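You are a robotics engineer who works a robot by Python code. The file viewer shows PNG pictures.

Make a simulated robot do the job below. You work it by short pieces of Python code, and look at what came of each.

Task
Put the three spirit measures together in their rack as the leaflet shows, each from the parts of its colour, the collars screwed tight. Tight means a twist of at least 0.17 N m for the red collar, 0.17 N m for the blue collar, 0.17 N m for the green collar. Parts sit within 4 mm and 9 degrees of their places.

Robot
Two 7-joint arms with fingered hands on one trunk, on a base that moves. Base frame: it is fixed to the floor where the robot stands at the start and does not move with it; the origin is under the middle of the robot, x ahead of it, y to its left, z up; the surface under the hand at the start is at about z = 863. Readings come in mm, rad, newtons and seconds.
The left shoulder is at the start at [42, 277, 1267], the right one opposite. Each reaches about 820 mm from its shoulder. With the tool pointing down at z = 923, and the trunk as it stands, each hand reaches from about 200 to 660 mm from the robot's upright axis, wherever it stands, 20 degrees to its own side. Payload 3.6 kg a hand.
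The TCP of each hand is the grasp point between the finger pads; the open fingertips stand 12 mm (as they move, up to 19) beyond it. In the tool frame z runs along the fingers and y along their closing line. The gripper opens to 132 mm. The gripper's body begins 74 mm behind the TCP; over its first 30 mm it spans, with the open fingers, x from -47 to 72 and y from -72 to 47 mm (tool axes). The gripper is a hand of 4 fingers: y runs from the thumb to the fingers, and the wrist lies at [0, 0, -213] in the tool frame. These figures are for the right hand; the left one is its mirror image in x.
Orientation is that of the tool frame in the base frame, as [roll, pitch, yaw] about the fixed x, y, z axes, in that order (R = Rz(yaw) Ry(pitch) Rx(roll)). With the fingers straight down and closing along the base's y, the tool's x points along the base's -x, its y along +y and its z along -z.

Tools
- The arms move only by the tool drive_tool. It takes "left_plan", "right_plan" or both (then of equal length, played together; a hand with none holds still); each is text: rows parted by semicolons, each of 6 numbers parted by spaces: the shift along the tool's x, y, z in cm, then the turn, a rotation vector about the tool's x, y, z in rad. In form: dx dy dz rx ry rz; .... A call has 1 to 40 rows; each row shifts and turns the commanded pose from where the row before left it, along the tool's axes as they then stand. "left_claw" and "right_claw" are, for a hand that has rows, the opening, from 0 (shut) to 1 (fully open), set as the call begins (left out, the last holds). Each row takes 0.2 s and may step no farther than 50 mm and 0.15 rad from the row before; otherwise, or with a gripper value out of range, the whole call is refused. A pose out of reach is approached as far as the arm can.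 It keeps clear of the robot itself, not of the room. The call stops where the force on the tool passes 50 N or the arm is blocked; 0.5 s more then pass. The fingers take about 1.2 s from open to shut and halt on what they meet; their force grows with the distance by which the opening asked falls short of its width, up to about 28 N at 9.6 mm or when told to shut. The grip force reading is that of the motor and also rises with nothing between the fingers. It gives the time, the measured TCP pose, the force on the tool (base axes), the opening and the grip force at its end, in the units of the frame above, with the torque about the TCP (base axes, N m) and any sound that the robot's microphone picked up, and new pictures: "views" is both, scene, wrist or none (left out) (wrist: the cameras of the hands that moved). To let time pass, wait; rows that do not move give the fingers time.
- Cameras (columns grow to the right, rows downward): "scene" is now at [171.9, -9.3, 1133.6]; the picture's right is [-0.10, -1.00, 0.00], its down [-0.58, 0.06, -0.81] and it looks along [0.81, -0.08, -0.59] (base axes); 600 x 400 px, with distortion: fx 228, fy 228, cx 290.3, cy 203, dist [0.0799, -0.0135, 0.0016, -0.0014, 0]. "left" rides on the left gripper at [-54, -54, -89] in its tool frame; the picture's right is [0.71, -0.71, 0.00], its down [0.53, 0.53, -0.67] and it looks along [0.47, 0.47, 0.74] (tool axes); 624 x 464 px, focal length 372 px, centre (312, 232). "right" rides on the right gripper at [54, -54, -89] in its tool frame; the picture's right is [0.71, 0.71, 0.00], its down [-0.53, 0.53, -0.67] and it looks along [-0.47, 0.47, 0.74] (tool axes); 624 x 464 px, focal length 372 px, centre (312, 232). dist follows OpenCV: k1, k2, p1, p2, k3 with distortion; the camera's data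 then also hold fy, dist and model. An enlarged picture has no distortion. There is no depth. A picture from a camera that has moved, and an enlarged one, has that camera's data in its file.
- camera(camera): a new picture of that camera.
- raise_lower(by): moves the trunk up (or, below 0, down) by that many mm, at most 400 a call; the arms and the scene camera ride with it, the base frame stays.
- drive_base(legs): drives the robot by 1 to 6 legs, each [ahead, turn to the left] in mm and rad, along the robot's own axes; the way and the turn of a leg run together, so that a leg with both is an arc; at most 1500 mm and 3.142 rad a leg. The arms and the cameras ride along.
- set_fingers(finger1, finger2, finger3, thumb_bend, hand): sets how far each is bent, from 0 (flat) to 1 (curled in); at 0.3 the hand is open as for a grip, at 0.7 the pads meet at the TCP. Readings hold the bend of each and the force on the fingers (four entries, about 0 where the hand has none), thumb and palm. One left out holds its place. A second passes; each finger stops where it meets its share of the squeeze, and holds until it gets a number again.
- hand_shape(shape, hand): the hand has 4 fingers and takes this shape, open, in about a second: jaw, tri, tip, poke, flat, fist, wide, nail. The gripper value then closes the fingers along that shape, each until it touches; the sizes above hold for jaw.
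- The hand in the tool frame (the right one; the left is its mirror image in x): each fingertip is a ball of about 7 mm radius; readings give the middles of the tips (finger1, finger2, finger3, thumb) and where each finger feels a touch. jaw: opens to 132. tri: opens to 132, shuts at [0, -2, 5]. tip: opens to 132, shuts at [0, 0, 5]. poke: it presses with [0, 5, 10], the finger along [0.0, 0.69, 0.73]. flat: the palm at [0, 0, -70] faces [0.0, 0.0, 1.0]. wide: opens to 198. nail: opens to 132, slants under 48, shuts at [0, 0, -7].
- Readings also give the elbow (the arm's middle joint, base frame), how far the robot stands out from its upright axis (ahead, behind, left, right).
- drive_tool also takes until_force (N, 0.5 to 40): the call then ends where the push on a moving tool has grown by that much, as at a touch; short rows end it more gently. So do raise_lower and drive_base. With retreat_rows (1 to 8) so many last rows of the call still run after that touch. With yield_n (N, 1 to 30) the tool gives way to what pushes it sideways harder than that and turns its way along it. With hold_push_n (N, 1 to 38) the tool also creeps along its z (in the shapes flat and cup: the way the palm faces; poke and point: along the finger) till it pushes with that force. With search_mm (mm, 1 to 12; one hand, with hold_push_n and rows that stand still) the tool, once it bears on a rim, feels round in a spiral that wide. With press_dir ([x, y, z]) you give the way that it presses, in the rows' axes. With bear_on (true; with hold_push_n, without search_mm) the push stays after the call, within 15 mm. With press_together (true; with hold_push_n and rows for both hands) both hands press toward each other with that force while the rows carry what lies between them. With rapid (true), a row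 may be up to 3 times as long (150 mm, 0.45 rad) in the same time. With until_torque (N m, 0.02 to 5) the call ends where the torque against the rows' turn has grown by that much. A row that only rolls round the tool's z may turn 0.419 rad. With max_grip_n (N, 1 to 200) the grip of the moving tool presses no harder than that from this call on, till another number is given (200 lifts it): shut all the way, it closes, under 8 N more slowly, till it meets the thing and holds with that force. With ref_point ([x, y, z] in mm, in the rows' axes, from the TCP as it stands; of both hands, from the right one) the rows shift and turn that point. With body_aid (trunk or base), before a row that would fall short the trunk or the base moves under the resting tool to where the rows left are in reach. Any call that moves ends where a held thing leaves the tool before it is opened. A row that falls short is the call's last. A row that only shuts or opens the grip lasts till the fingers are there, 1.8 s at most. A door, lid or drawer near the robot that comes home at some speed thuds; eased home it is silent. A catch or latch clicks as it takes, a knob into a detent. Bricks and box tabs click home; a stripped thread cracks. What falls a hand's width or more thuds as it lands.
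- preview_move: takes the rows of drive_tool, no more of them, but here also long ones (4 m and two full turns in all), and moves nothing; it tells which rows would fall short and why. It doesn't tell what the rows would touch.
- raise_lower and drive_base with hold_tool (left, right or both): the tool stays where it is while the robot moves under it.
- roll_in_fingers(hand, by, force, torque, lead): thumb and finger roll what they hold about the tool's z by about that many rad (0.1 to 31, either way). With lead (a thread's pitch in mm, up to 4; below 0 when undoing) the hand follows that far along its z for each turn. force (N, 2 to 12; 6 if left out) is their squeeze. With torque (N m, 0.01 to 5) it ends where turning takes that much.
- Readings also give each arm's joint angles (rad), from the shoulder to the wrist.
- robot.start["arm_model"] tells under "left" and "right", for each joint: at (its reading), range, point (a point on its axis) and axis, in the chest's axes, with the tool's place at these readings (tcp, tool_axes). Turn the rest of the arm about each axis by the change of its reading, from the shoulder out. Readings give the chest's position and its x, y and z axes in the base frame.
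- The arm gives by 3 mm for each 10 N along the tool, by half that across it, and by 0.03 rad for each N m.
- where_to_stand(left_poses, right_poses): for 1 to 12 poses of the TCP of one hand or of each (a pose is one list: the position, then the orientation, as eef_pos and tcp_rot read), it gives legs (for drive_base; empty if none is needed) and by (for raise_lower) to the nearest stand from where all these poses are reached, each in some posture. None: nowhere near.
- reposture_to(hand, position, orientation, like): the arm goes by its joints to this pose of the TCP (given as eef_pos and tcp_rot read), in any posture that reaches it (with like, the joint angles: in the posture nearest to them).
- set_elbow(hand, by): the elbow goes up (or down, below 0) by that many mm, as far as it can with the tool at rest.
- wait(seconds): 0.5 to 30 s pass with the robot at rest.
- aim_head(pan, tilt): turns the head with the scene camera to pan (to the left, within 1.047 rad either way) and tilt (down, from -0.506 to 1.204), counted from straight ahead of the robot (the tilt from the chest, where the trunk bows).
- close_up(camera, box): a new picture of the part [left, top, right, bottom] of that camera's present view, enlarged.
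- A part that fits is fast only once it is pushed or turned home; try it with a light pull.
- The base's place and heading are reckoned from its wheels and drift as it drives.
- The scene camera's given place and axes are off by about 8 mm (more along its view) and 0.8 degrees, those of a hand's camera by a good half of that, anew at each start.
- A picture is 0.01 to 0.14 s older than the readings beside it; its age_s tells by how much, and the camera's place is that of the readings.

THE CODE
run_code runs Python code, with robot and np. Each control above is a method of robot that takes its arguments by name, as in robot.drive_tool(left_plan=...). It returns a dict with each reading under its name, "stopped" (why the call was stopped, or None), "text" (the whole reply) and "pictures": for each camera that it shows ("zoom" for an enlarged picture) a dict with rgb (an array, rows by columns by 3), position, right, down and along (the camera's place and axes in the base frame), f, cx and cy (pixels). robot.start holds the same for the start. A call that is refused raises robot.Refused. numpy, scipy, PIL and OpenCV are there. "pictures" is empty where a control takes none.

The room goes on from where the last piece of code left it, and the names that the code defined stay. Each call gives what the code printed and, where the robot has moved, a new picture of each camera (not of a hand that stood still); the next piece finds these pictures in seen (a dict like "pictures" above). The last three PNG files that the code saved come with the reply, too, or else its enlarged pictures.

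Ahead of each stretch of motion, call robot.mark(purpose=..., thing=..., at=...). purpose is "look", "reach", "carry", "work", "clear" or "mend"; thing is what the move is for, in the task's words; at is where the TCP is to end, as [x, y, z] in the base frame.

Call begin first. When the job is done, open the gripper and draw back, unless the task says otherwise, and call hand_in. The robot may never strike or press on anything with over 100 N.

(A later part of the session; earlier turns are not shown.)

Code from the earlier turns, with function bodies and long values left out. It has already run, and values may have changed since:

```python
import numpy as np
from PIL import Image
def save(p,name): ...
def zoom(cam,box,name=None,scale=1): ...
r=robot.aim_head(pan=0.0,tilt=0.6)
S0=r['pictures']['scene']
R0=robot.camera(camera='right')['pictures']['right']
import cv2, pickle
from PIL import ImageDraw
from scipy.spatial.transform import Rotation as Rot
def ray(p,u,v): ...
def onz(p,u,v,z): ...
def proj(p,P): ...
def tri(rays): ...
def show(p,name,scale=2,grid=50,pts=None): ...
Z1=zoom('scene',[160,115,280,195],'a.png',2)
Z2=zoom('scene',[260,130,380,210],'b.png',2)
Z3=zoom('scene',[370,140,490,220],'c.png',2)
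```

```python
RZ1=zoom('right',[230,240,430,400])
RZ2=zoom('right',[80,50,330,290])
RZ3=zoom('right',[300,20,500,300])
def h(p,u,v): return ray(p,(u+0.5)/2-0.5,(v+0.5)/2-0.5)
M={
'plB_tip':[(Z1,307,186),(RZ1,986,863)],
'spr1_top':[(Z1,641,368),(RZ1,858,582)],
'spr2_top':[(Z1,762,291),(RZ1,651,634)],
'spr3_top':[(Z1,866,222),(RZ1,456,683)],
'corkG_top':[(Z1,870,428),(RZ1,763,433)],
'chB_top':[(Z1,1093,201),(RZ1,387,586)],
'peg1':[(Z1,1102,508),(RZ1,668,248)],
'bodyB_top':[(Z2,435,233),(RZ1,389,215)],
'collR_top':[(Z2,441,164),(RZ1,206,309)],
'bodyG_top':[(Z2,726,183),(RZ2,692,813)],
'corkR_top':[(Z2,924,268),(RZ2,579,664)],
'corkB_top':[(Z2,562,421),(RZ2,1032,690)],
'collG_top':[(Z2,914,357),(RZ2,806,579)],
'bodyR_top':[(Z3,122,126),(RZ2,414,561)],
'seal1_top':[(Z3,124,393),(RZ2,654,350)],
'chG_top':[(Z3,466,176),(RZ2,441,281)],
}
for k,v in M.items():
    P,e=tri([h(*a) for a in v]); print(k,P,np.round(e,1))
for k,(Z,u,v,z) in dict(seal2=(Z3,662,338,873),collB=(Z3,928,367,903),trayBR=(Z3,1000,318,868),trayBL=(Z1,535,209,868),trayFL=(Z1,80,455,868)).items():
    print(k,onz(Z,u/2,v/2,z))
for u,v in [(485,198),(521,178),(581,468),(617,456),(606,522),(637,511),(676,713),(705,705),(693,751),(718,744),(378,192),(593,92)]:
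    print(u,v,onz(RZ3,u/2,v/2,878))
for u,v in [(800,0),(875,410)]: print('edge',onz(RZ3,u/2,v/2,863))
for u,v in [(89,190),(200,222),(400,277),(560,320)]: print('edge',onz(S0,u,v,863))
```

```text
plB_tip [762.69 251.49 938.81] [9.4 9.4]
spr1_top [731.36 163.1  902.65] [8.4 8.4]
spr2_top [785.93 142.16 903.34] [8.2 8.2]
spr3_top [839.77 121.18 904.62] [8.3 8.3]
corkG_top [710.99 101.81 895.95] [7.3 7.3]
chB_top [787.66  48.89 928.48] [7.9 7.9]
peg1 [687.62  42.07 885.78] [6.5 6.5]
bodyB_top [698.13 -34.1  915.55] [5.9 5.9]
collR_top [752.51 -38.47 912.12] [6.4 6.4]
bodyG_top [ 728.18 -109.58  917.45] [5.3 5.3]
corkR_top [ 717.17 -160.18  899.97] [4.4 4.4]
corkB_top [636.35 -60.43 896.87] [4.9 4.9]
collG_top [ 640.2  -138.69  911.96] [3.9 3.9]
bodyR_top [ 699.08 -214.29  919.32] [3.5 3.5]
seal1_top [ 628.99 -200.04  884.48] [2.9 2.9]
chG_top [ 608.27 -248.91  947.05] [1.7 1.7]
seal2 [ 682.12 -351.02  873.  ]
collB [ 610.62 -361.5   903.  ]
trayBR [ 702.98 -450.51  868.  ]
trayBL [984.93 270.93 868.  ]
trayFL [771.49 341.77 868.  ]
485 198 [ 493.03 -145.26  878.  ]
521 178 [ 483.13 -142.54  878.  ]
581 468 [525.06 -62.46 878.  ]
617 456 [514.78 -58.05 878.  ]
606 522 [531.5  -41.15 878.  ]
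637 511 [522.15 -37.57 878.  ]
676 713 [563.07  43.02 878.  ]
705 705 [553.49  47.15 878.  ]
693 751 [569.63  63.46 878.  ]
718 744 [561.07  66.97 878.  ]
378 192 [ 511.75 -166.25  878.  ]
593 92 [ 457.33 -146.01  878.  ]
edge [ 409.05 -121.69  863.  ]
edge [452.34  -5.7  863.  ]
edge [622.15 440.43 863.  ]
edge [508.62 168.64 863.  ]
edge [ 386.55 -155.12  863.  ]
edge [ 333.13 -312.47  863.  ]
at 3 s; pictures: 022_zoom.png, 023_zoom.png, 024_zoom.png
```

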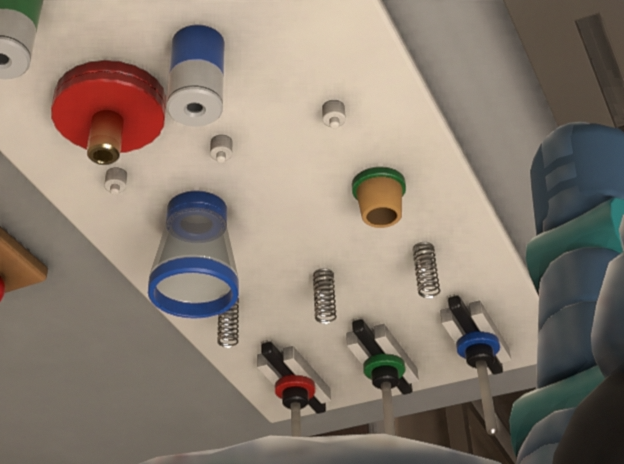

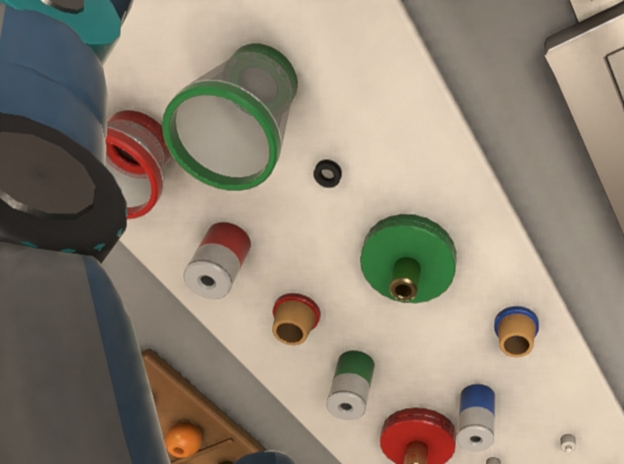

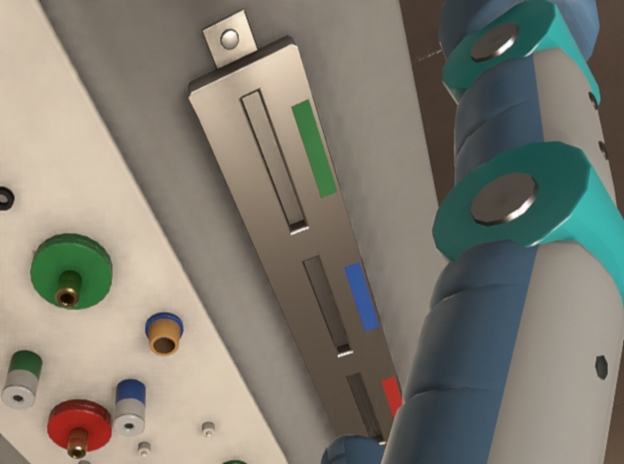

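```python
robot.mark(purpose='look',thing='room under the table',at=[491,-204,1117])
r=robot.aim_head(pan=0.0,tilt=1.0)
S1=r['pictures']['scene']
show(S1,'a.png',2)
print(S1['position'])
th=-0.358
U=np.array([np.cos(th),np.sin(th),0]);V=np.array([-np.sin(th),np.cos(th),0])
def uv(P): return np.array([P@U,P@V])
for k,v in M.items():
    P,e=tri([h(*a) for a in v]); print(k,uv(P))
print(uv(np.array([543,3,0])), uv(np.array([682,-351,0])))
yaw=np.pi+th
def pose(u,v,z,y=yaw): return list(u*U+v*V+[0,0,z])+[np.pi,0,y]
L=[pose(750,505,885),pose(630,505,885),pose(750,505,980),pose(510,85,900),pose(510,300,900),pose(510,85,1060)]
R=[pose(750,-130,875),pose(690,-120,885),pose(750,230,900),pose(510,85,900),pose(510,300,900),pose(510,300,1060)]
print(robot.where_to_stand(left_poses=L,right_poses=R))
```

```text
[ 151.7    0.1 1101.3]
plB_tip [626.21 502.8 ]
spr1_top [627.84 409.03]
spr2_top [686.29 408.54]
spr3_top [744.07 407.75]
corkG_top [630.24 344.49]
chB_top [720.59 321.78]
peg1 [629.28 280.35]
bodyB_top [665.81 212.68]
collR_top [718.28 227.66]
bodyG_top [720.41 152.52]
corkR_top [727.83 101.27]
corkB_top [617.18 166.38]
collG_top [648.21  94.43]
bodyR_top [729.85  44.25]
seal1_top [659.2   33.04]
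chG_top [656.92 -19.99]
[507.52 193.08] [761.75 -89.77]
{'stopped': None, 'text': 'legs: [[0.0, 0.244], [309.2, 0.0], [0.0, -0.506]]\nby: -100.0', 'legs': [[0.0, 0.244], [309.2, 0.0], [0.0, -0.506]], 'by': -100.0, 'pictures': {}}
at 4 s; pictures: scene, a.png
```

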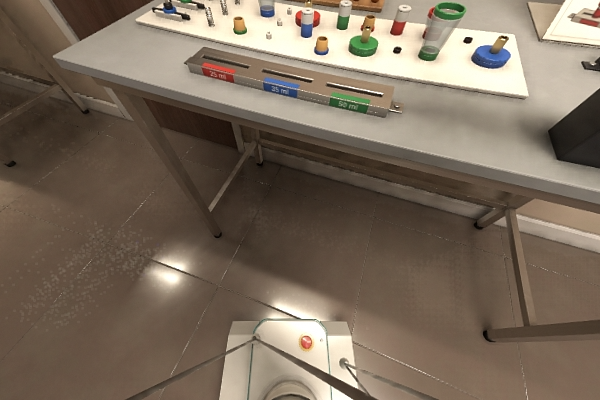

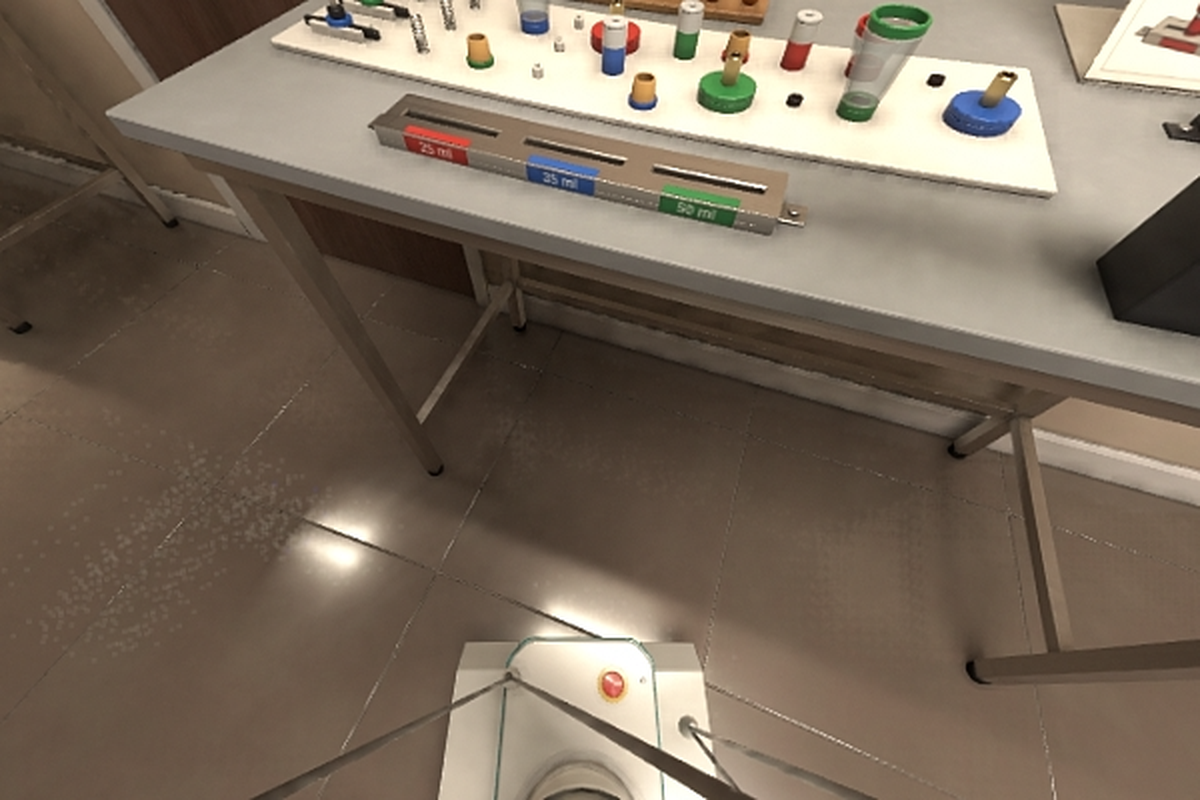

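```python
tgt=195*U+188*V
a=np.arctan2(tgt[1]-1.2,tgt[0]); d=np.hypot(tgt[0],tgt[1]-1.2)
legs=[[0,float(a-0.004)],[float(d),0],[0,float(th-a)]]
print(legs)
Rz=lambda t:np.array([[np.cos(t),-np.sin(t),0],[np.sin(t),np.cos(t),0],[0,0,1]])
robot.mark(purpose='reach',thing='plungers and rack',at=[float(x) for x in tgt+Rz(th)@np.array([455,236,1183])])
r=robot.drive_base(legs=legs)
print(r['text'])
```

```text
[[0, 0.4010516920653412], [270.39200120982605, 0], [0, -0.7630516920653412]]
time_s: 10.0
left_eef_pos: [773.4, 188.9, 1184.2]
left_tcp_rot: [3.14, -0.001, 2.778]
left_ft_force: [0.6, -0.8, -0.3]
left_wrist_torque: [0.02, 0.01, 0.04]
left_width: 131.8
left_gripper_force: 0.1
left_shape: jaw
left_bend: [0.3, 0.3, 0.3, 0.3]
left_finger forces: [0.1, 0.0, 0.1, 0.0, 0.0, 0.1]
left_fingertips: [[-72.6, 0.1, 4.6], [-0.4, 73.7, 5.6], [73.3, -0.5, 5.0], [0.3, -73.4, 4.8]]
left_joint angles: [1.518, 1.049, -1.038, 1.733, -1.363, 1.808, -0.525]
left_elbow: [695.2, 462.3, 1327.0]
right_eef_pos: [651.3, -235.3, 1118.5]
right_tcp_rot: [3.141, -0.002, 2.776]
right_ft_force: [-0.1, -0.7, 0.0]
right_wrist_torque: [0.01, 0.0, 0.0]
right_width: 131.7
right_gripper_force: 0.1
right_shape: jaw
right_bend: [0.3, 0.3, 0.3, 0.3]
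right_finger forces: [0.0, 0.0, 0.0, 0.0, 0.0, 0.0]
right_fingertips: [[72.0, 0.0, 5.3], [-0.2, 72.1, 5.9], [-71.4, 0.2, 4.7], [0.3, -74.2, 5.3]]
right_joint angles: [1.522, 0.922, -1.22, 1.602, -1.44, 1.639, 2.573]
right_elbow: [403.6, -382.0, 1309.6]
trunk travel left (down, up): [-525.0, 151.0]
robot x, y, heading: [263.6, 131.4, -0.362]
stands out: [572.0, 261.0, 530.0, 495.0]
chest position: [267.0, 129.4, 1247.7]
chest axes: [[0.9344, -0.3561, -0.0078], [0.3561, 0.9344, -0.0001], [0.0073, -0.0027, 1.0]]
head pan, tilt: [0.0, 0.998]
at 10 s; pictures: scene, right, left
```

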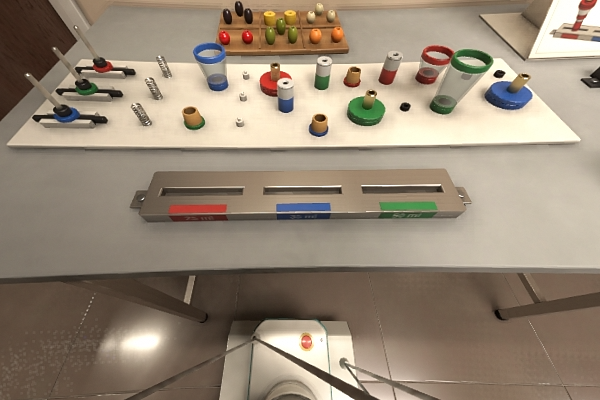

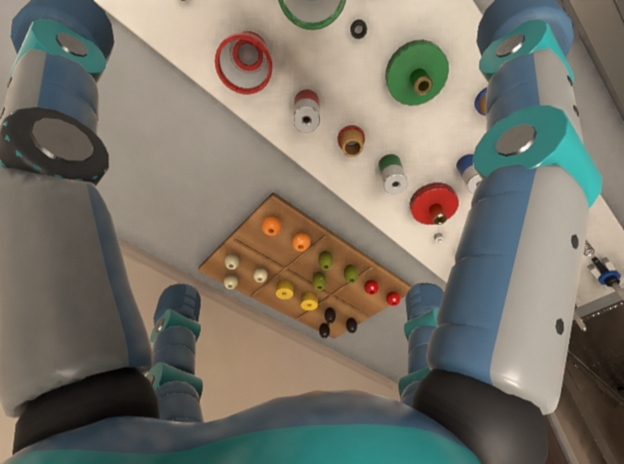

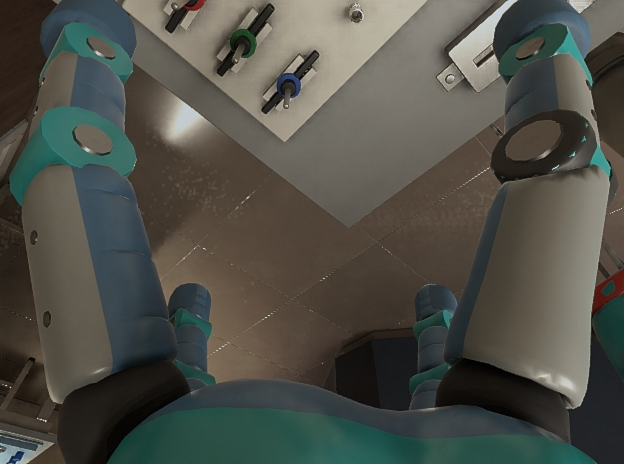

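```python
st=r
O=np.array([263.6,131.4,0]); TH=-0.362; RW=Rz(TH)
def toW(P): return RW.T@(np.asarray(P,float)-O)
def toB(P): return [float(x) for x in RW@np.asarray(P,float)+O]
def tcp(hand,s=None):
    s=s or st
    return toW(s[hand+'_eef_pos']), RW.T@Rot.from_euler('xyz',s[hand+'_tcp_rot']).as_matrix()
PICS={}
def wpic(p,cam):
    q=dict(p); q['cam']=cam; q['position']=toW(p['position'])
    for k in ('right','down','along'): q[k]=RW.T@np.array(p[k])
    if cam!='scene': q['tcp']=tcp(cam)
    return q
def zw(cam,box,name=None,key=None,scale=2):
    p=wpic(zoom(cam,[int(round(b)) for b in box],name,scale),cam)
    if key: PICS[key]=p
    return p
def full(cam,key=None):
    p=wpic(robot.camera(camera=cam)['pictures'][cam],cam)
    if key: PICS[key]=p
    return p
zw('scene',[10,15,190,135],'a.png','s_a')
zw('scene',[175,35,355,155],'b.png','s_b')
zw('scene',[340,35,540,165],'c.png','s_c')
print(tcp('left'),tcp('right'))
print({k:v for k,v in PICS['s_a'].items() if k!='rgb'})
```

```text
(array([ 456.4 ,  234.32, 1184.2 ]), array([[-1.,  0., -0.],
       [ 0.,  1.,  0.],
       [ 0.,  0., -1.]])) (array([ 492.44, -205.63, 1118.5 ]), array([[-1.,  0., -0.],
       [ 0.,  1.,  0.],
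       [ 0.,  0., -1.]]))
{'position': array([ 152.52,   -0.95, 1101.2 ]), 'right': array([-0., -1.,  0.]), 'down': array([-0.84,  0.  , -0.54]), 'along': array([ 0.54, -0.  , -0.84]), 'f': 780.1, 'cx': 903.3, 'cy': 611.3, 'age_s': 0.043, 'cam': 'scene'}
at 10 s; pictures: a.png, b.png, c.png
```

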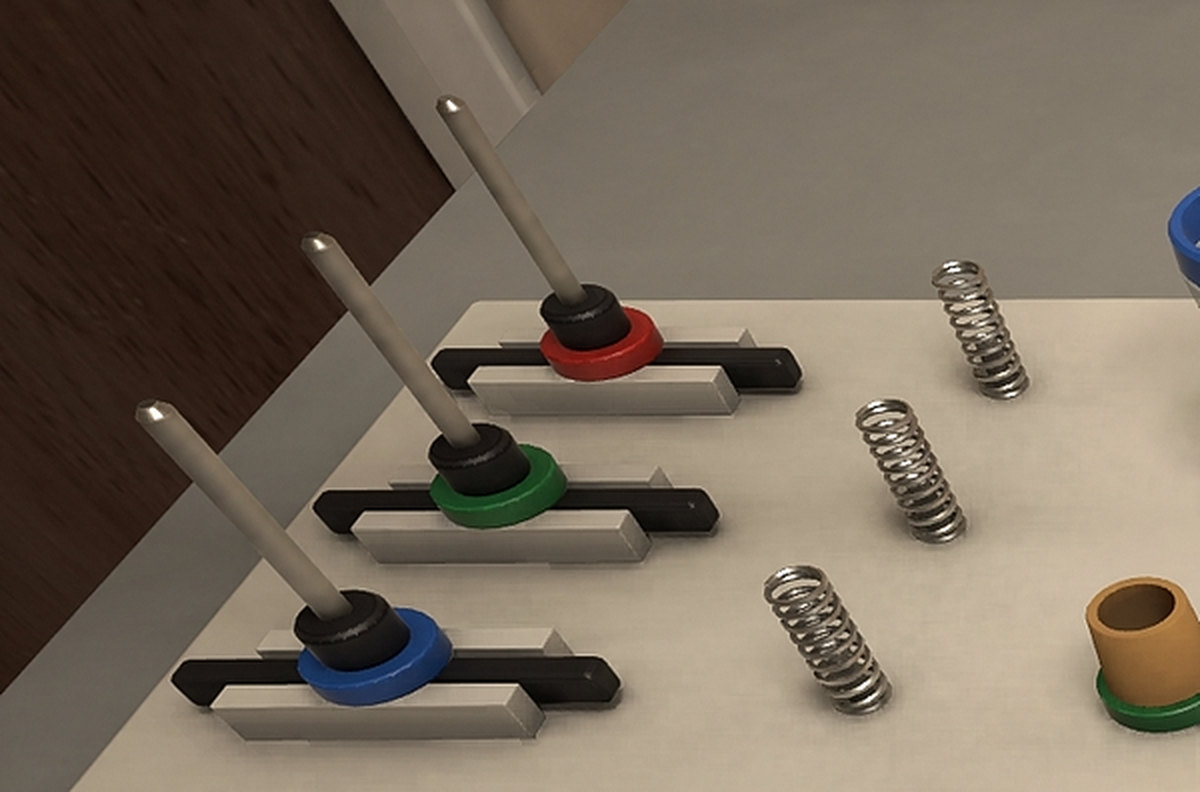

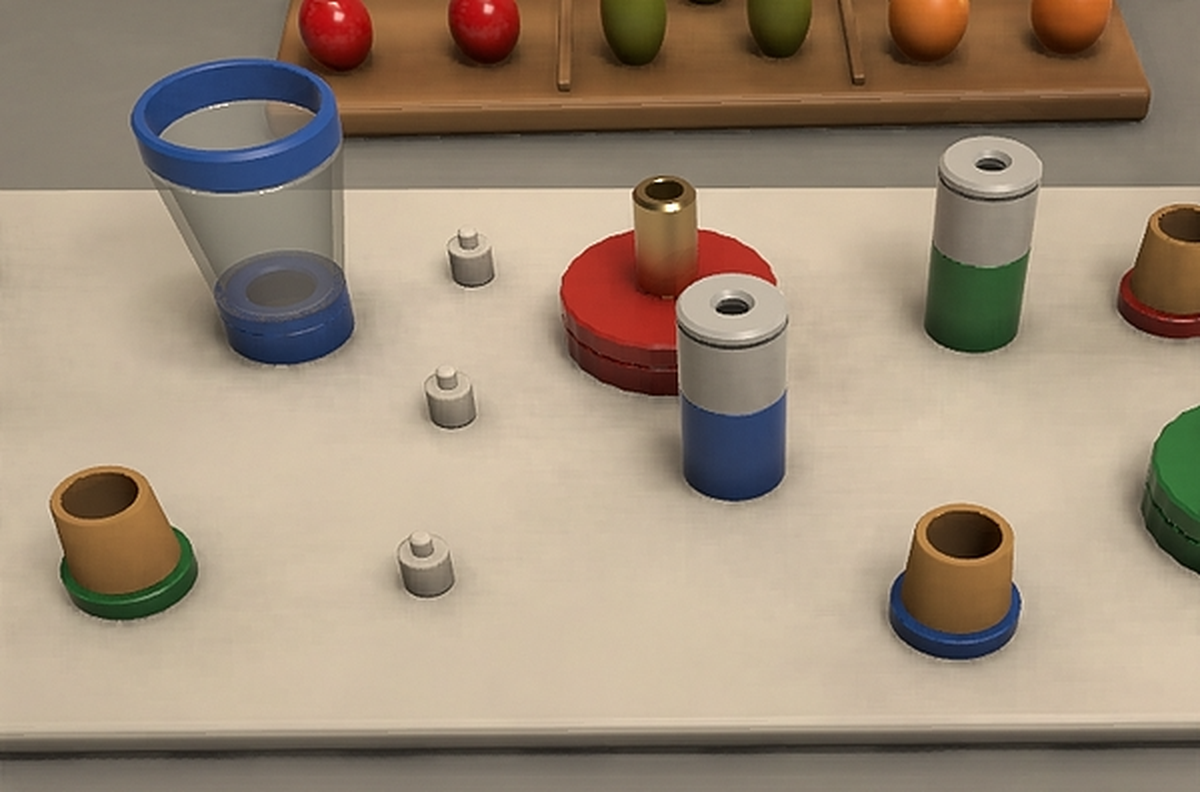

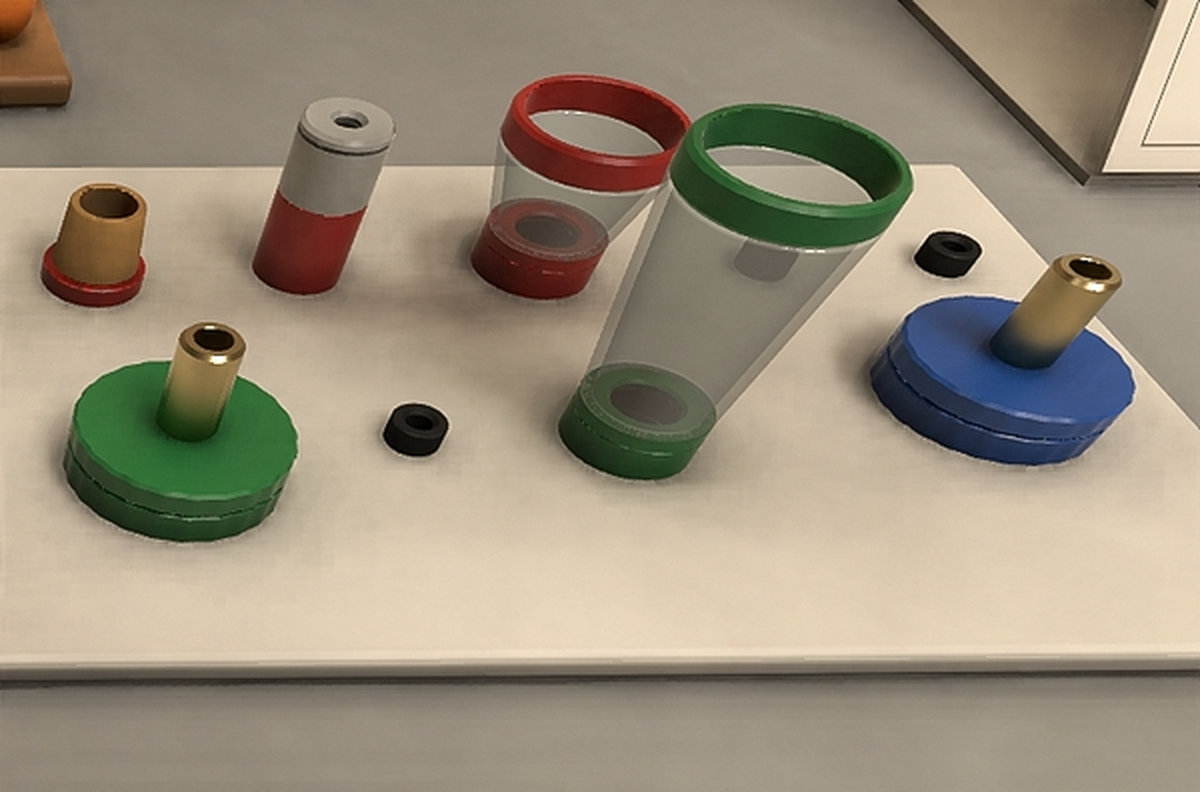

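```python
zw('scene',[130,140,310,240],'a.png','s_d')
zw('scene',[295,140,475,240],'b.png','s_e')
zw('left',[150,0,390,150],'c.png','l_a')
for k in ('s_d','s_e','l_a'): print(k,PICS[k]['rgb'].shape,PICS[k]['f'])
```

```text
s_d (396, 600, 3) 785.1
s_e (396, 600, 3) 791.5
l_a (464, 624, 3) 966.4
at 10 s; pictures: a.png, b.png, c.png
```

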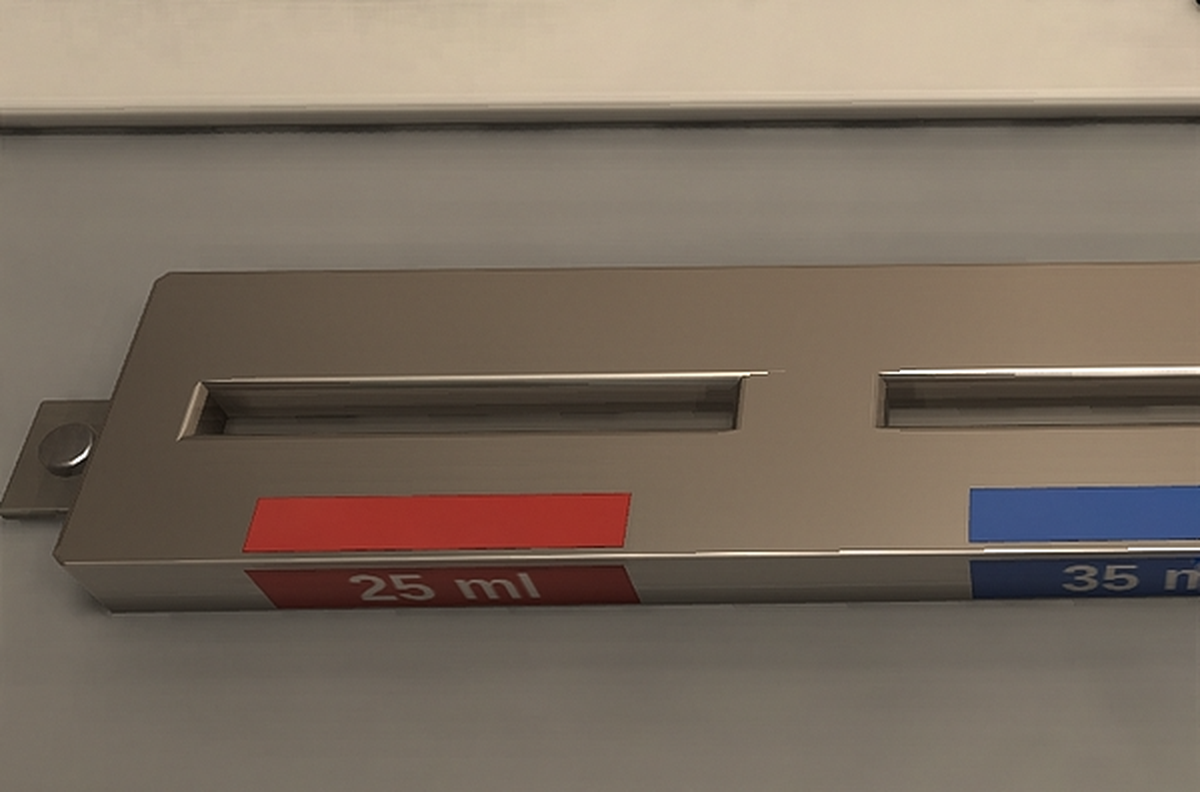

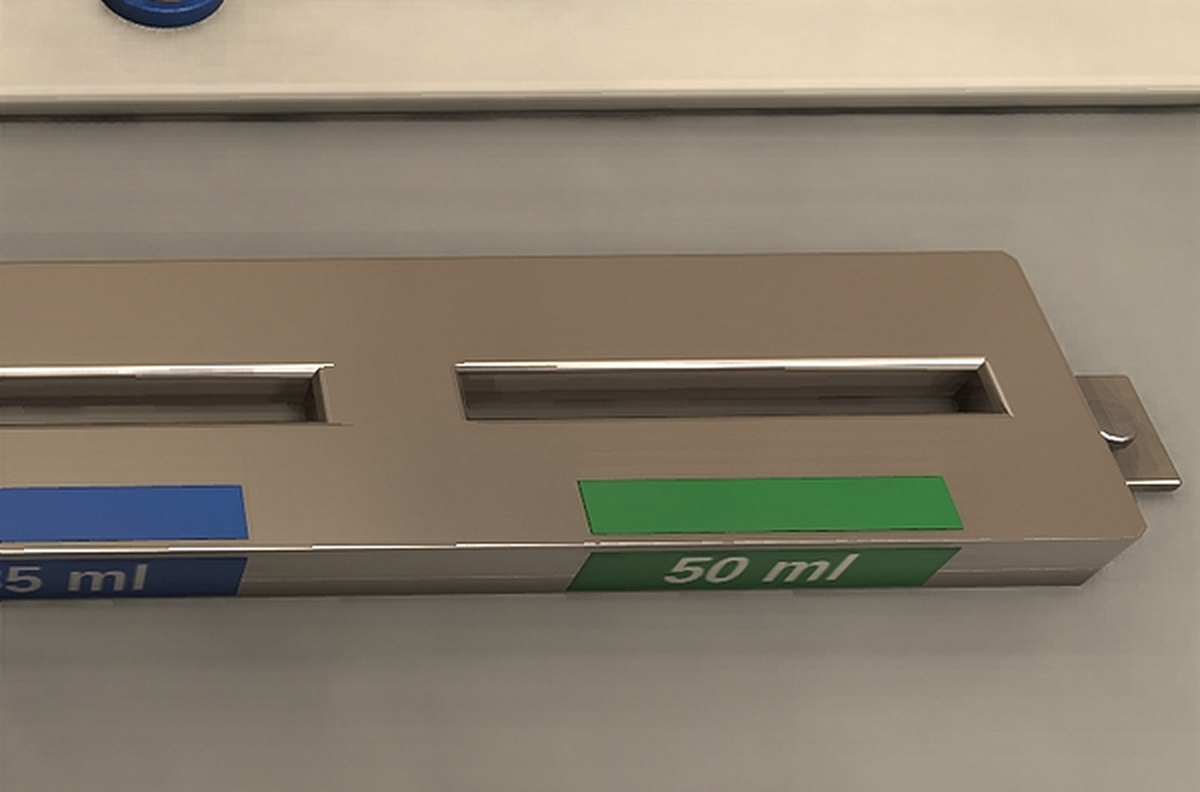

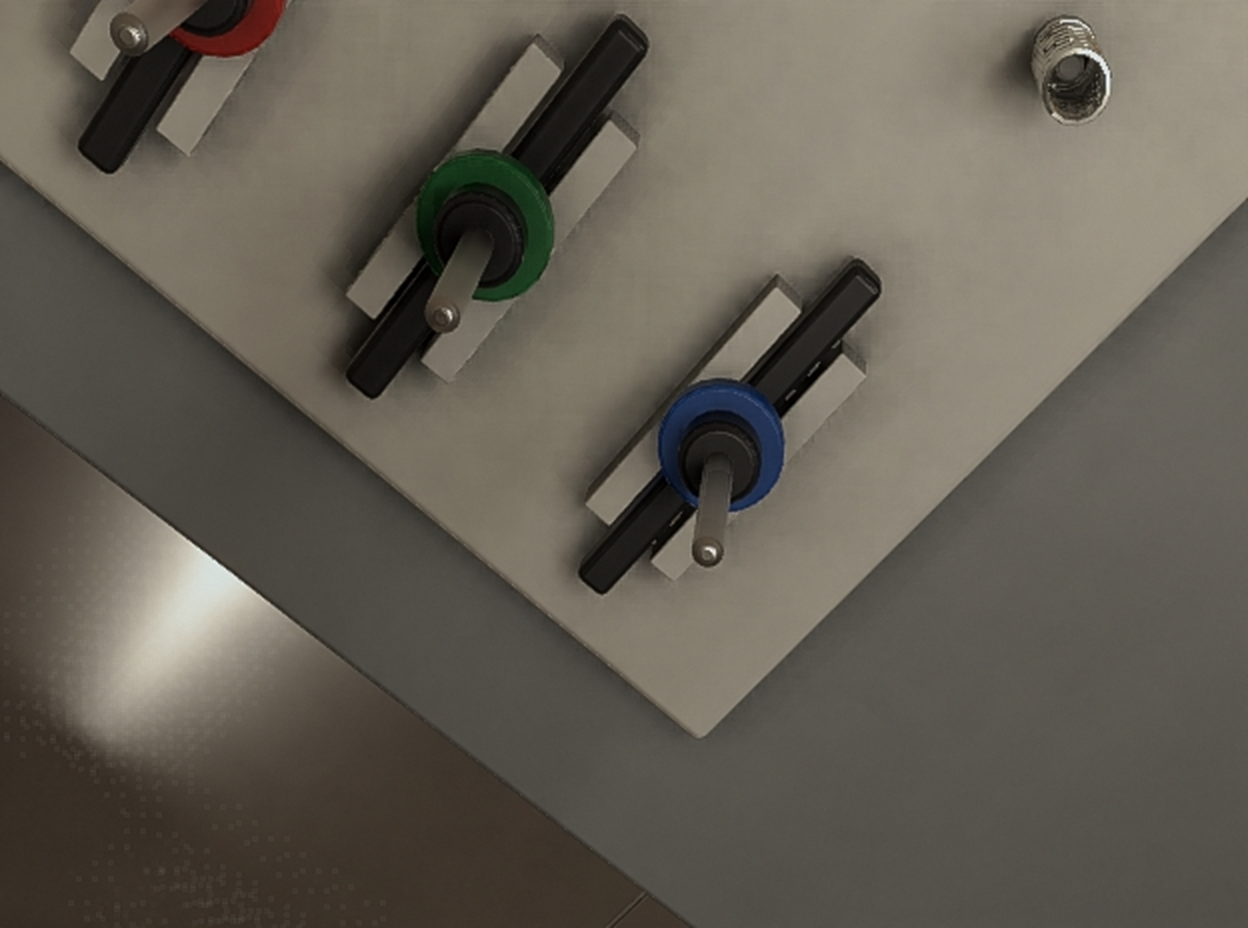

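```python
zw('right',[200,0,420,165],'a.png','r_a')
zw('right',[330,90,530,250],'b.png','r_b')
zw('left',[400,0,560,120],'c.png','l_b');
```

```text
at 10 s; pictures: a.png, b.png, c.png
```

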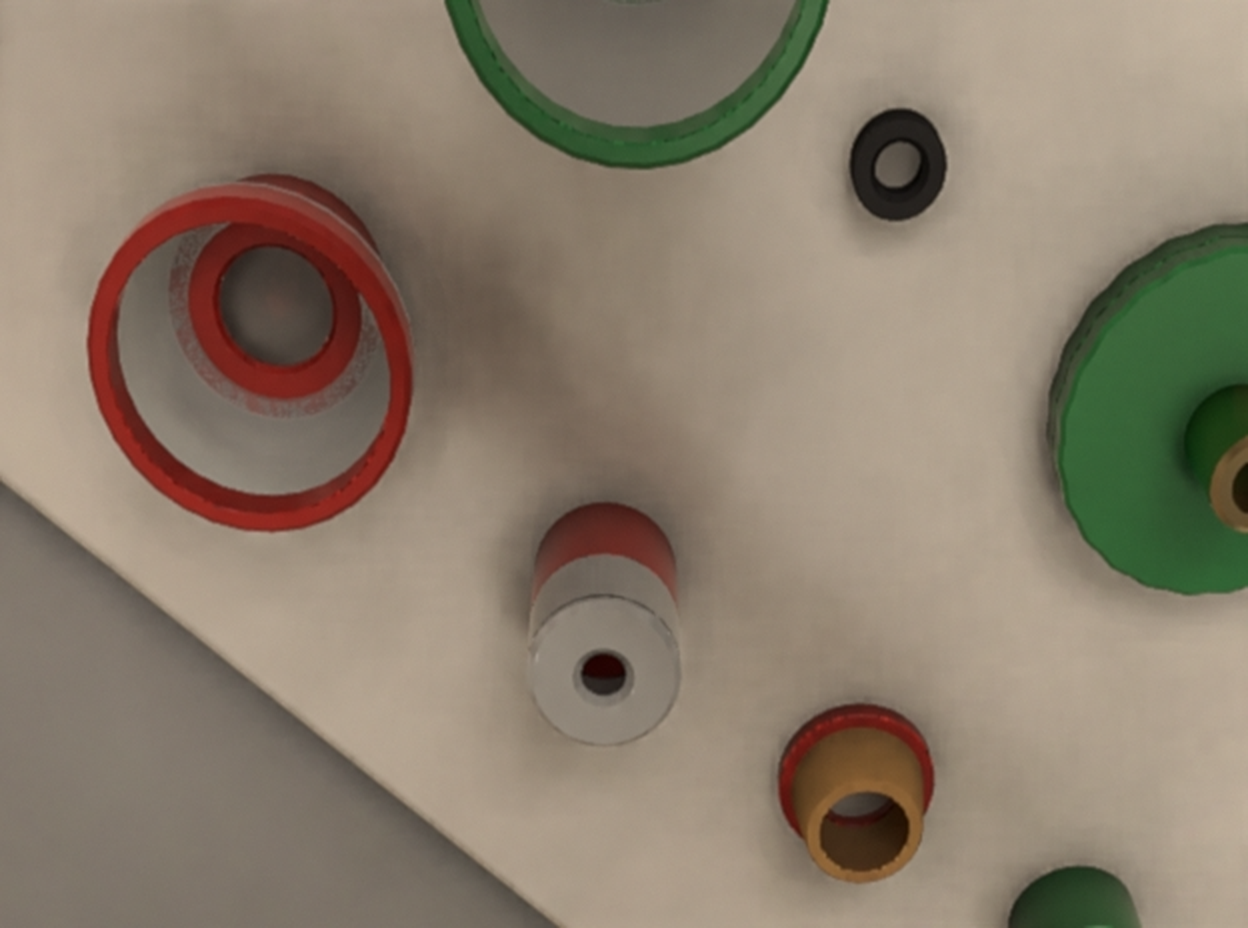

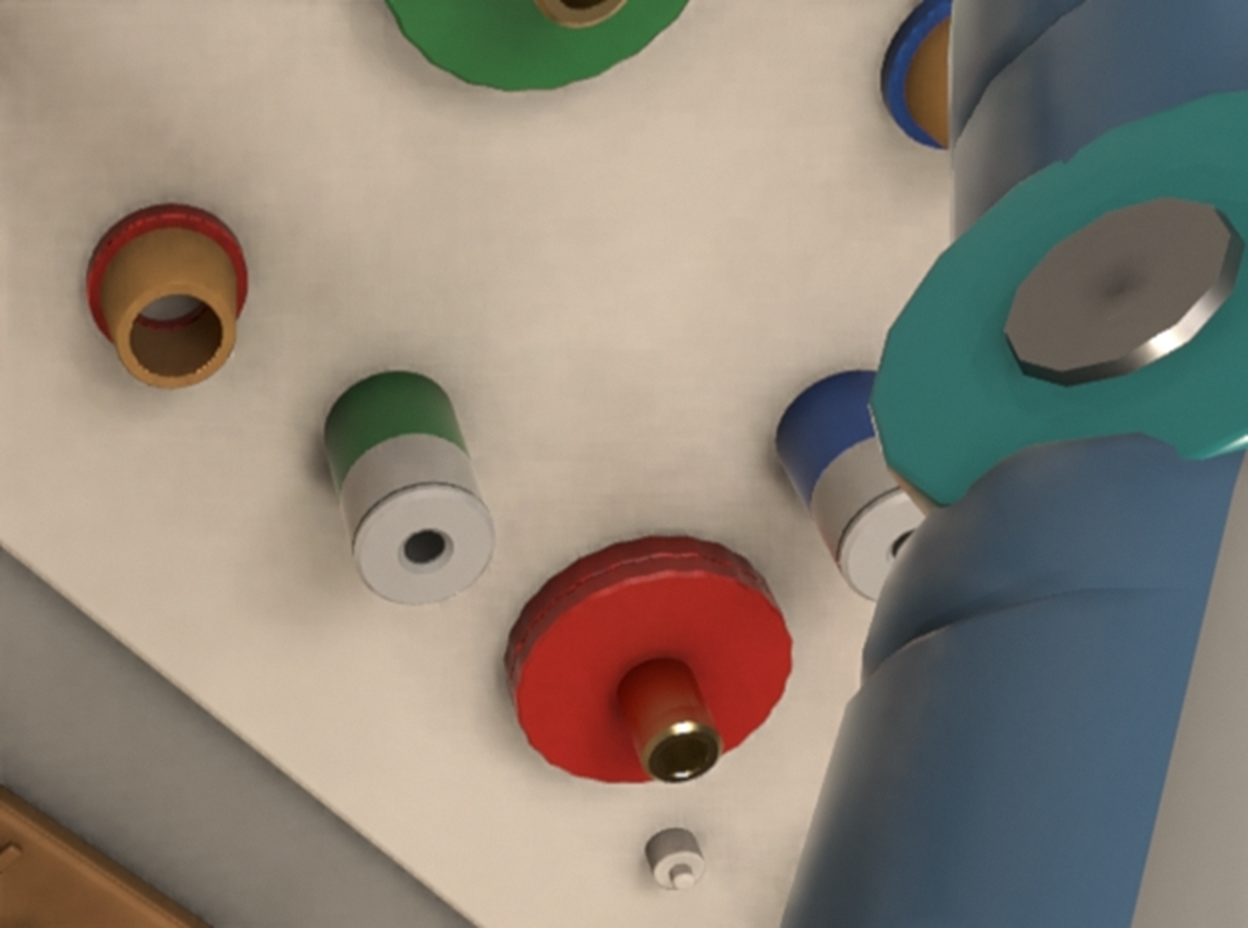

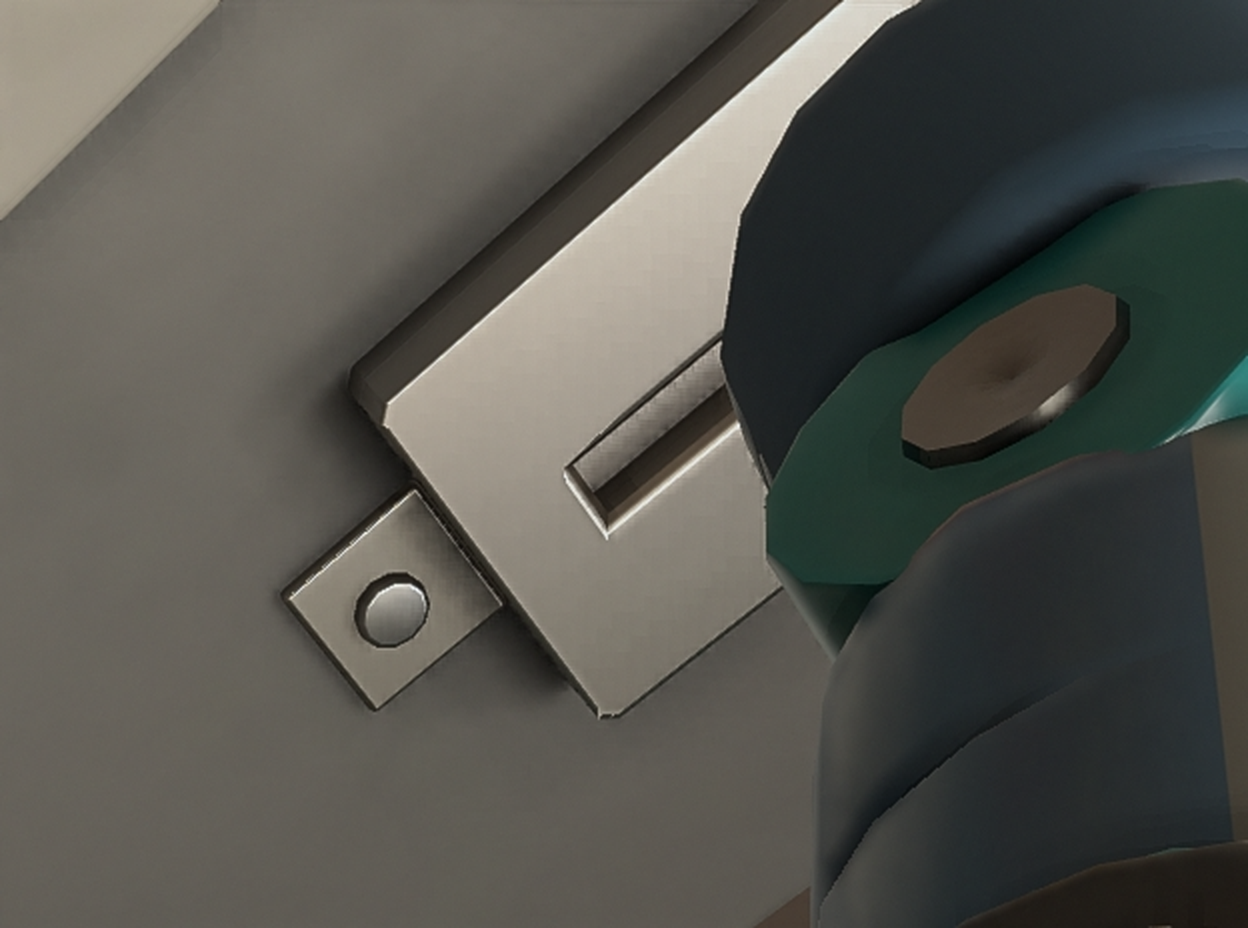

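```python
from scipy.optimize import least_squares
def oldpic(p,cam,grp):
    q=dict(p); q['cam']=cam; q['position']=toW(p['position'])
    for k in ('right','down','along'): q[k]=RW.T@np.array(p[k])
    q['grp']=grp; q['old']=True
    return q
for k,p in dict(Z1=Z1,Z2=Z2,Z3=Z3).items(): PICS[k]=oldpic(p,'scene','s_old')
for k,p in dict(RZ1=RZ1,RZ2=RZ2,RZ3=RZ3).items(): PICS[k]=oldpic(p,'right','r_old')
for k in PICS:
    if 'grp' not in PICS[k]: PICS[k]['grp']=PICS[k]['cam']+'0'
OBS=[]
def ob(key,scale=2,sig=2.0,**pts):
    for n,(u,v) in pts.items():
        OBS[:]=[o for o in OBS if not(o[0]==key and o[1]==n)]
        OBS.append((key,n,(u+0.5)/scale-0.5,(v+0.5)/scale-0.5,sig/scale))
ob('Z1',plB=(307,186),plG=(451,122),plR=(574,66),spr1=(641,368),spr2=(762,291),spr3=(866,222),corkG=(870,428),chB=(1093,201),peg1=(1102,508))
ob('Z2',bodyB=(435,233),collR=(441,164),bodyG=(726,183),corkR=(924,268),corkB=(562,421),collG=(914,357),peg1=(126,360),peg2=(217,267),peg3=(294,189),chB=(117,54))
ob('Z3',bodyR=(122,126),seal1=(124,393),chG=(466,176),seal2=(662,338),collB=(928,367))
ob('RZ1',plB=(986,863),spr1=(858,582),spr2=(651,634),spr3=(456,683),corkG=(763,433),chB=(387,586),peg1=(668,248),peg2=(442,318),peg3=(230,381),bodyB=(389,215),collR=(206,309))
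ob('RZ2',bodyG=(692,813),corkR=(579,664),corkB=(1032,690),collG=(806,579),bodyR=(414,561),seal1=(654,350),chG=(441,281),bodyB=(952,879))
ob('RZ3',gA=(584,213),gB=(617,199),gC=(674,384),gD=(643,396),bA=(690,533),bB=(719,525),bC=(756,655),bD=(730,662),rA=(764,761),rB=(789,754))
ob('s_a',plB=(148,407),plG=(313,239),plR=(447,101),spr1=(795,584),spr2=(883,414),spr3=(958,273),corkG=(1137,606))
ob('s_b',corkG=(100,494),chB=(235,107),peg1=(420,538),peg2=(446,372),peg3=(467,234),collR=(665,189),bodyB=(732,304),bodyG=(991,162),corkB=(965,533))
ob('s_c',corkR=(108,203),bodyR=(348,120),collG=(212,340),seal1=(418,422),chG=(795,161),seal3=(951,245),collB=(1090,270))
ob('s_d',rD=(259,497),rC=(243,552),rA=(631,492),rB=(623,546),bD=(970,489),bC=(970,542),sR1=(201,380),sR2=(178,441))
ob('s_e',bA=(241,485),bB=(248,539),gD=(578,480),gC=(591,534),gA=(944,476),gB=(963,528))
ob('l_a',plB=(707,553),plG=(441,318),plR=(127,35),spr1=(1076,86))
ob('l_b',sR1=(562,474),sR2=(608,540))
ob('r_a',seal1=(897,169),bodyR=(604,674),corkR=(864,836))
ob('r_b',corkR=(175,340),bodyG=(424,547),collR=(682,753),peg3=(683,880))
SAMEZ=[['plB','plG','plR'],['spr1','spr2','spr3'],['corkG','corkB','corkR'],['bodyB','bodyG','bodyR'],['collR','collG','collB'],['peg1','peg2','peg3'],['seal1','seal2','seal3'],['gA','gB','gC','gD','bA','bB','bC','bD','rA','rB','rC','rD','sR1','sR2']]
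ZPRI={}
CAL={c:np.zeros(6) for c in ('scene','left','right')}
PT={}; GN={}; DRIFT=np.zeros(3)
def camRT(p,cal=None,gn=None,drift=None):
    R=np.stack([p['right'],p['down'],p['along']],1); u,_,vt=np.linalg.svd(R); R=u@vt
    t=np.array(p['position'],float)
    cal=CAL[p['cam']] if cal is None else cal
    if gn is None: gn=GN.get(p.get('grp'),np.zeros(6))
    t=t+R@cal[:3]+gn[:3]; R=Rot.from_rotvec(gn[3:]).as_matrix()@R@Rot.from_rotvec(cal[3:]).as_matrix()
    if p.get('old'):
        d=DRIFT if drift is None else drift
        Q=Rz(d[2]); t=Q@t+[d[0],d[1],0]; R=Q@R
    return R,t
def C(p):
    if isinstance(p,str): p=PICS[p]
    R,t=camRT(p); q=dict(p); q['position']=t; q['right'],q['down'],q['along']=R.T; return q
def solve(verbose=True):
    global DRIFT
    names=sorted({o[1] for o in OBS}); grps=sorted({PICS[o[0]]['grp'] for o in OBS}); keys=sorted({o[0] for o in OBS})
    for n in names:
        if n not in PT:
            rs=[ray(C(o[0]),o[2],o[3]) for o in OBS if o[1]==n]
            o,d=rs[0]; PT[n]=o+d*(890-o[2])/d[2]
    cams=['scene','left','right']
    x0=np.concatenate([CAL[c] for c in cams]+[DRIFT]+[GN.get(g,np.zeros(6)) for g in grps]+[PT[n] for n in names])
    ng=len(grps); ni={n:i for i,n in enumerate(names)}
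    byk={k:[o for o in OBS if o[0]==k] for k in keys}
    arr={k:(np.array([ni[o[1]] for o in v]),np.array([o[2:4] for o in v]),np.array([o[4] for o in v])) for k,v in byk.items()}
    def res(x,det=False):
        cal=dict(zip(cams,x[:18].reshape(3,6))); dr=x[18:21]; gn=dict(zip(grps,x[21:21+6*ng].reshape(ng,6))); P=x[21+6*ng:].reshape(-1,3)
        out=[];D={}
        for k in keys:
            p=PICS[k]; R,t=camRT(p,cal[p['cam']],gn[p['grp']],dr); i,uvv,s=arr[k]
            Q=(P[i]-t)@R; e=np.stack([p['cx']+p['f']*Q[:,0]/Q[:,2],p['cy']+p['f']*Q[:,1]/Q[:,2]],1)-uvv
            out.append((e/s[:,None]).ravel()); D[k]=e*Q[:,2:3]/p['f']
        if det: return D
        out.append(cal['scene']/np.array([6,6,8,.01,.01,.01]))
        for c in cams[1:]: out.append(cal[c]/np.array([3,3,4,.006,.006,.006]))
        out.append(dr/np.array([15,15,.03]))
        for g in grps: out.append(gn[g]/np.array([.3,.3,.3,.0012,.0012,.0012]))
        for S in SAMEZ:
            z=np.array([P[ni[n],2] for n in S if n in ni])
            if len(z): out.append((z-z.mean())/0.15)
        for n,(z,s) in ZPRI.items():
            if n in ni: out.append([(P[ni[n],2]-z)/s])
        out.append((P[:,2]-900)/200)
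        return np.concatenate(out)
    s=least_squares(res,x0,x_scale='jac',loss='soft_l1',f_scale=2.0)
    x=s.x
    for c,v in zip(cams,x[:18].reshape(3,6)): CAL[c]=v
    DRIFT=x[18:21]
    for g,v in zip(grps,x[21:21+6*ng].reshape(ng,6)): GN[g]=v
    for n,v in zip(names,x[21+6*ng:].reshape(-1,3)): PT[n]=v
    cov=np.linalg.pinv(s.jac.T@s.jac); sd=np.sqrt(np.diag(cov))
    if verbose:
        print('cost',s.cost,'n',len(s.fun),len(x))
        for i,c in enumerate(cams): print(c,CAL[c][:3],np.degrees(CAL[c][3:]),'sd',sd[6*i:6*i+3],np.degrees(sd[6*i+3:6*i+6]))
        D=res(x,True)
        for k in keys:
            bad=[(o[1],np.round(e,2).tolist()) for o,e in zip(byk[k],D[k]) if np.linalg.norm(e)>0.6]
            if bad: print(k,bad)
    return dict(zip(names,sd[21+6*ng:].reshape(-1,3)))
SD=solve()
print(DRIFT)
for n in PT: print(n,PT[n],SD[n])
```

```text
cost 16.614011257962545 n 329 162
scene [-4.3   7.96  7.46] [-0.38  0.36 -0.3 ] sd [2.68 2.22 1.98] [0.12 0.15 0.15]
left [ 0.14 -1.48 -2.91] [ 0.21  0.1  -0.22] sd [2.71 2.37 2.68] [0.31 0.29 0.24]
right [ 1.2   1.2  -3.72] [-0.03  0.07  0.17] sd [2.71 1.98 2.33] [0.14 0.17 0.17]
RZ3 [('bA', [-0.35, 0.68]), ('bC', [0.65, -0.66])]
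[ 0.46 -1.22  0.01]
bA [287.45 -43.03 873.53] [1.81 2.52 2.96]
bB [277.49 -43.1  873.53] [1.8  2.52 2.96]
bC [276.58  16.75 873.51] [1.82 2.59 2.96]
bD [286.39  16.98 873.52] [1.83 2.58 2.96]
bodyB [468.65   8.64 904.51] [2.28 2.54 2.79]
bodyG [527.76 -50.98 904.51] [2.54 2.51 2.79]
bodyR [ 541.43 -161.32  904.53] [2.64 2.58 2.79]
chB [523.6  120.21 917.2 ] [2.63 2.83 2.74]
chG [ 467.06 -228.31  932.74] [2.36 2.71 2.7 ]
collB [ 483.83 -327.35  899.81] [2.64 3.04 2.79]
collG [ 453.1  -111.28  899.75] [2.25 2.51 2.8 ]
collR [523.36  24.99 899.83] [2.54 2.6  2.8 ]
corkB [418.71 -39.45 885.92] [2.11 2.49 2.88]
corkG [429.2  139.74 885.93] [2.21 2.86 2.88]
corkR [ 537.18 -102.74  885.91] [2.61 2.52 2.88]
gA [ 289.79 -158.46  873.55] [1.84 2.59 2.96]
gB [ 280.15 -158.36  873.52] [1.82 2.59 2.96]
gC [278.81 -98.21 873.5 ] [1.81 2.52 2.96]
gD [288.8  -98.18 873.53] [1.81 2.52 2.96]
peg1 [428.97  75.17 875.73] [2.17 2.65 2.93]
peg2 [489.17  76.36 875.77] [2.43 2.69 2.93]
peg3 [549.1   77.61 875.74] [2.72 2.73 2.93]
plB [423.67 299.79 929.52] [2.27 3.41 2.69]
plG [483.56 301.13 929.49] [2.49 3.46 2.69]
plR [543.54 302.28 929.5 ] [2.81 3.53 2.7 ]
rA [285.36  72.06 873.54] [1.86 2.71 2.96]
rB [275.37  71.89 873.53] [1.84 2.71 2.96]
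rC [273.98 131.78 873.53] [1.91 2.91 2.97]
rD [284.24 132.06 873.53] [1.93 2.9  2.97]
sR1 [307.38 148.39 873.54] [1.96 2.95 2.96]
sR2 [295.13 148.33 873.52] [1.96 2.96 2.97]
seal1 [ 466.33 -174.25  870.13] [2.31 2.58 2.99]
seal2 [ 544.61 -293.16  870.13] [3.26 2.95 3.  ]
seal3 [ 548.06 -345.97  870.13] [3.16 3.35 3.  ]
spr1 [425.96 204.77 892.87] [2.18 3.03 2.83]
spr2 [486.04 206.11 892.86] [2.47 3.1  2.83]
spr3 [546.13 207.17 892.88] [2.77 3.16 2.83]
at 10 s; pictures: none, as the robot has not moved
```

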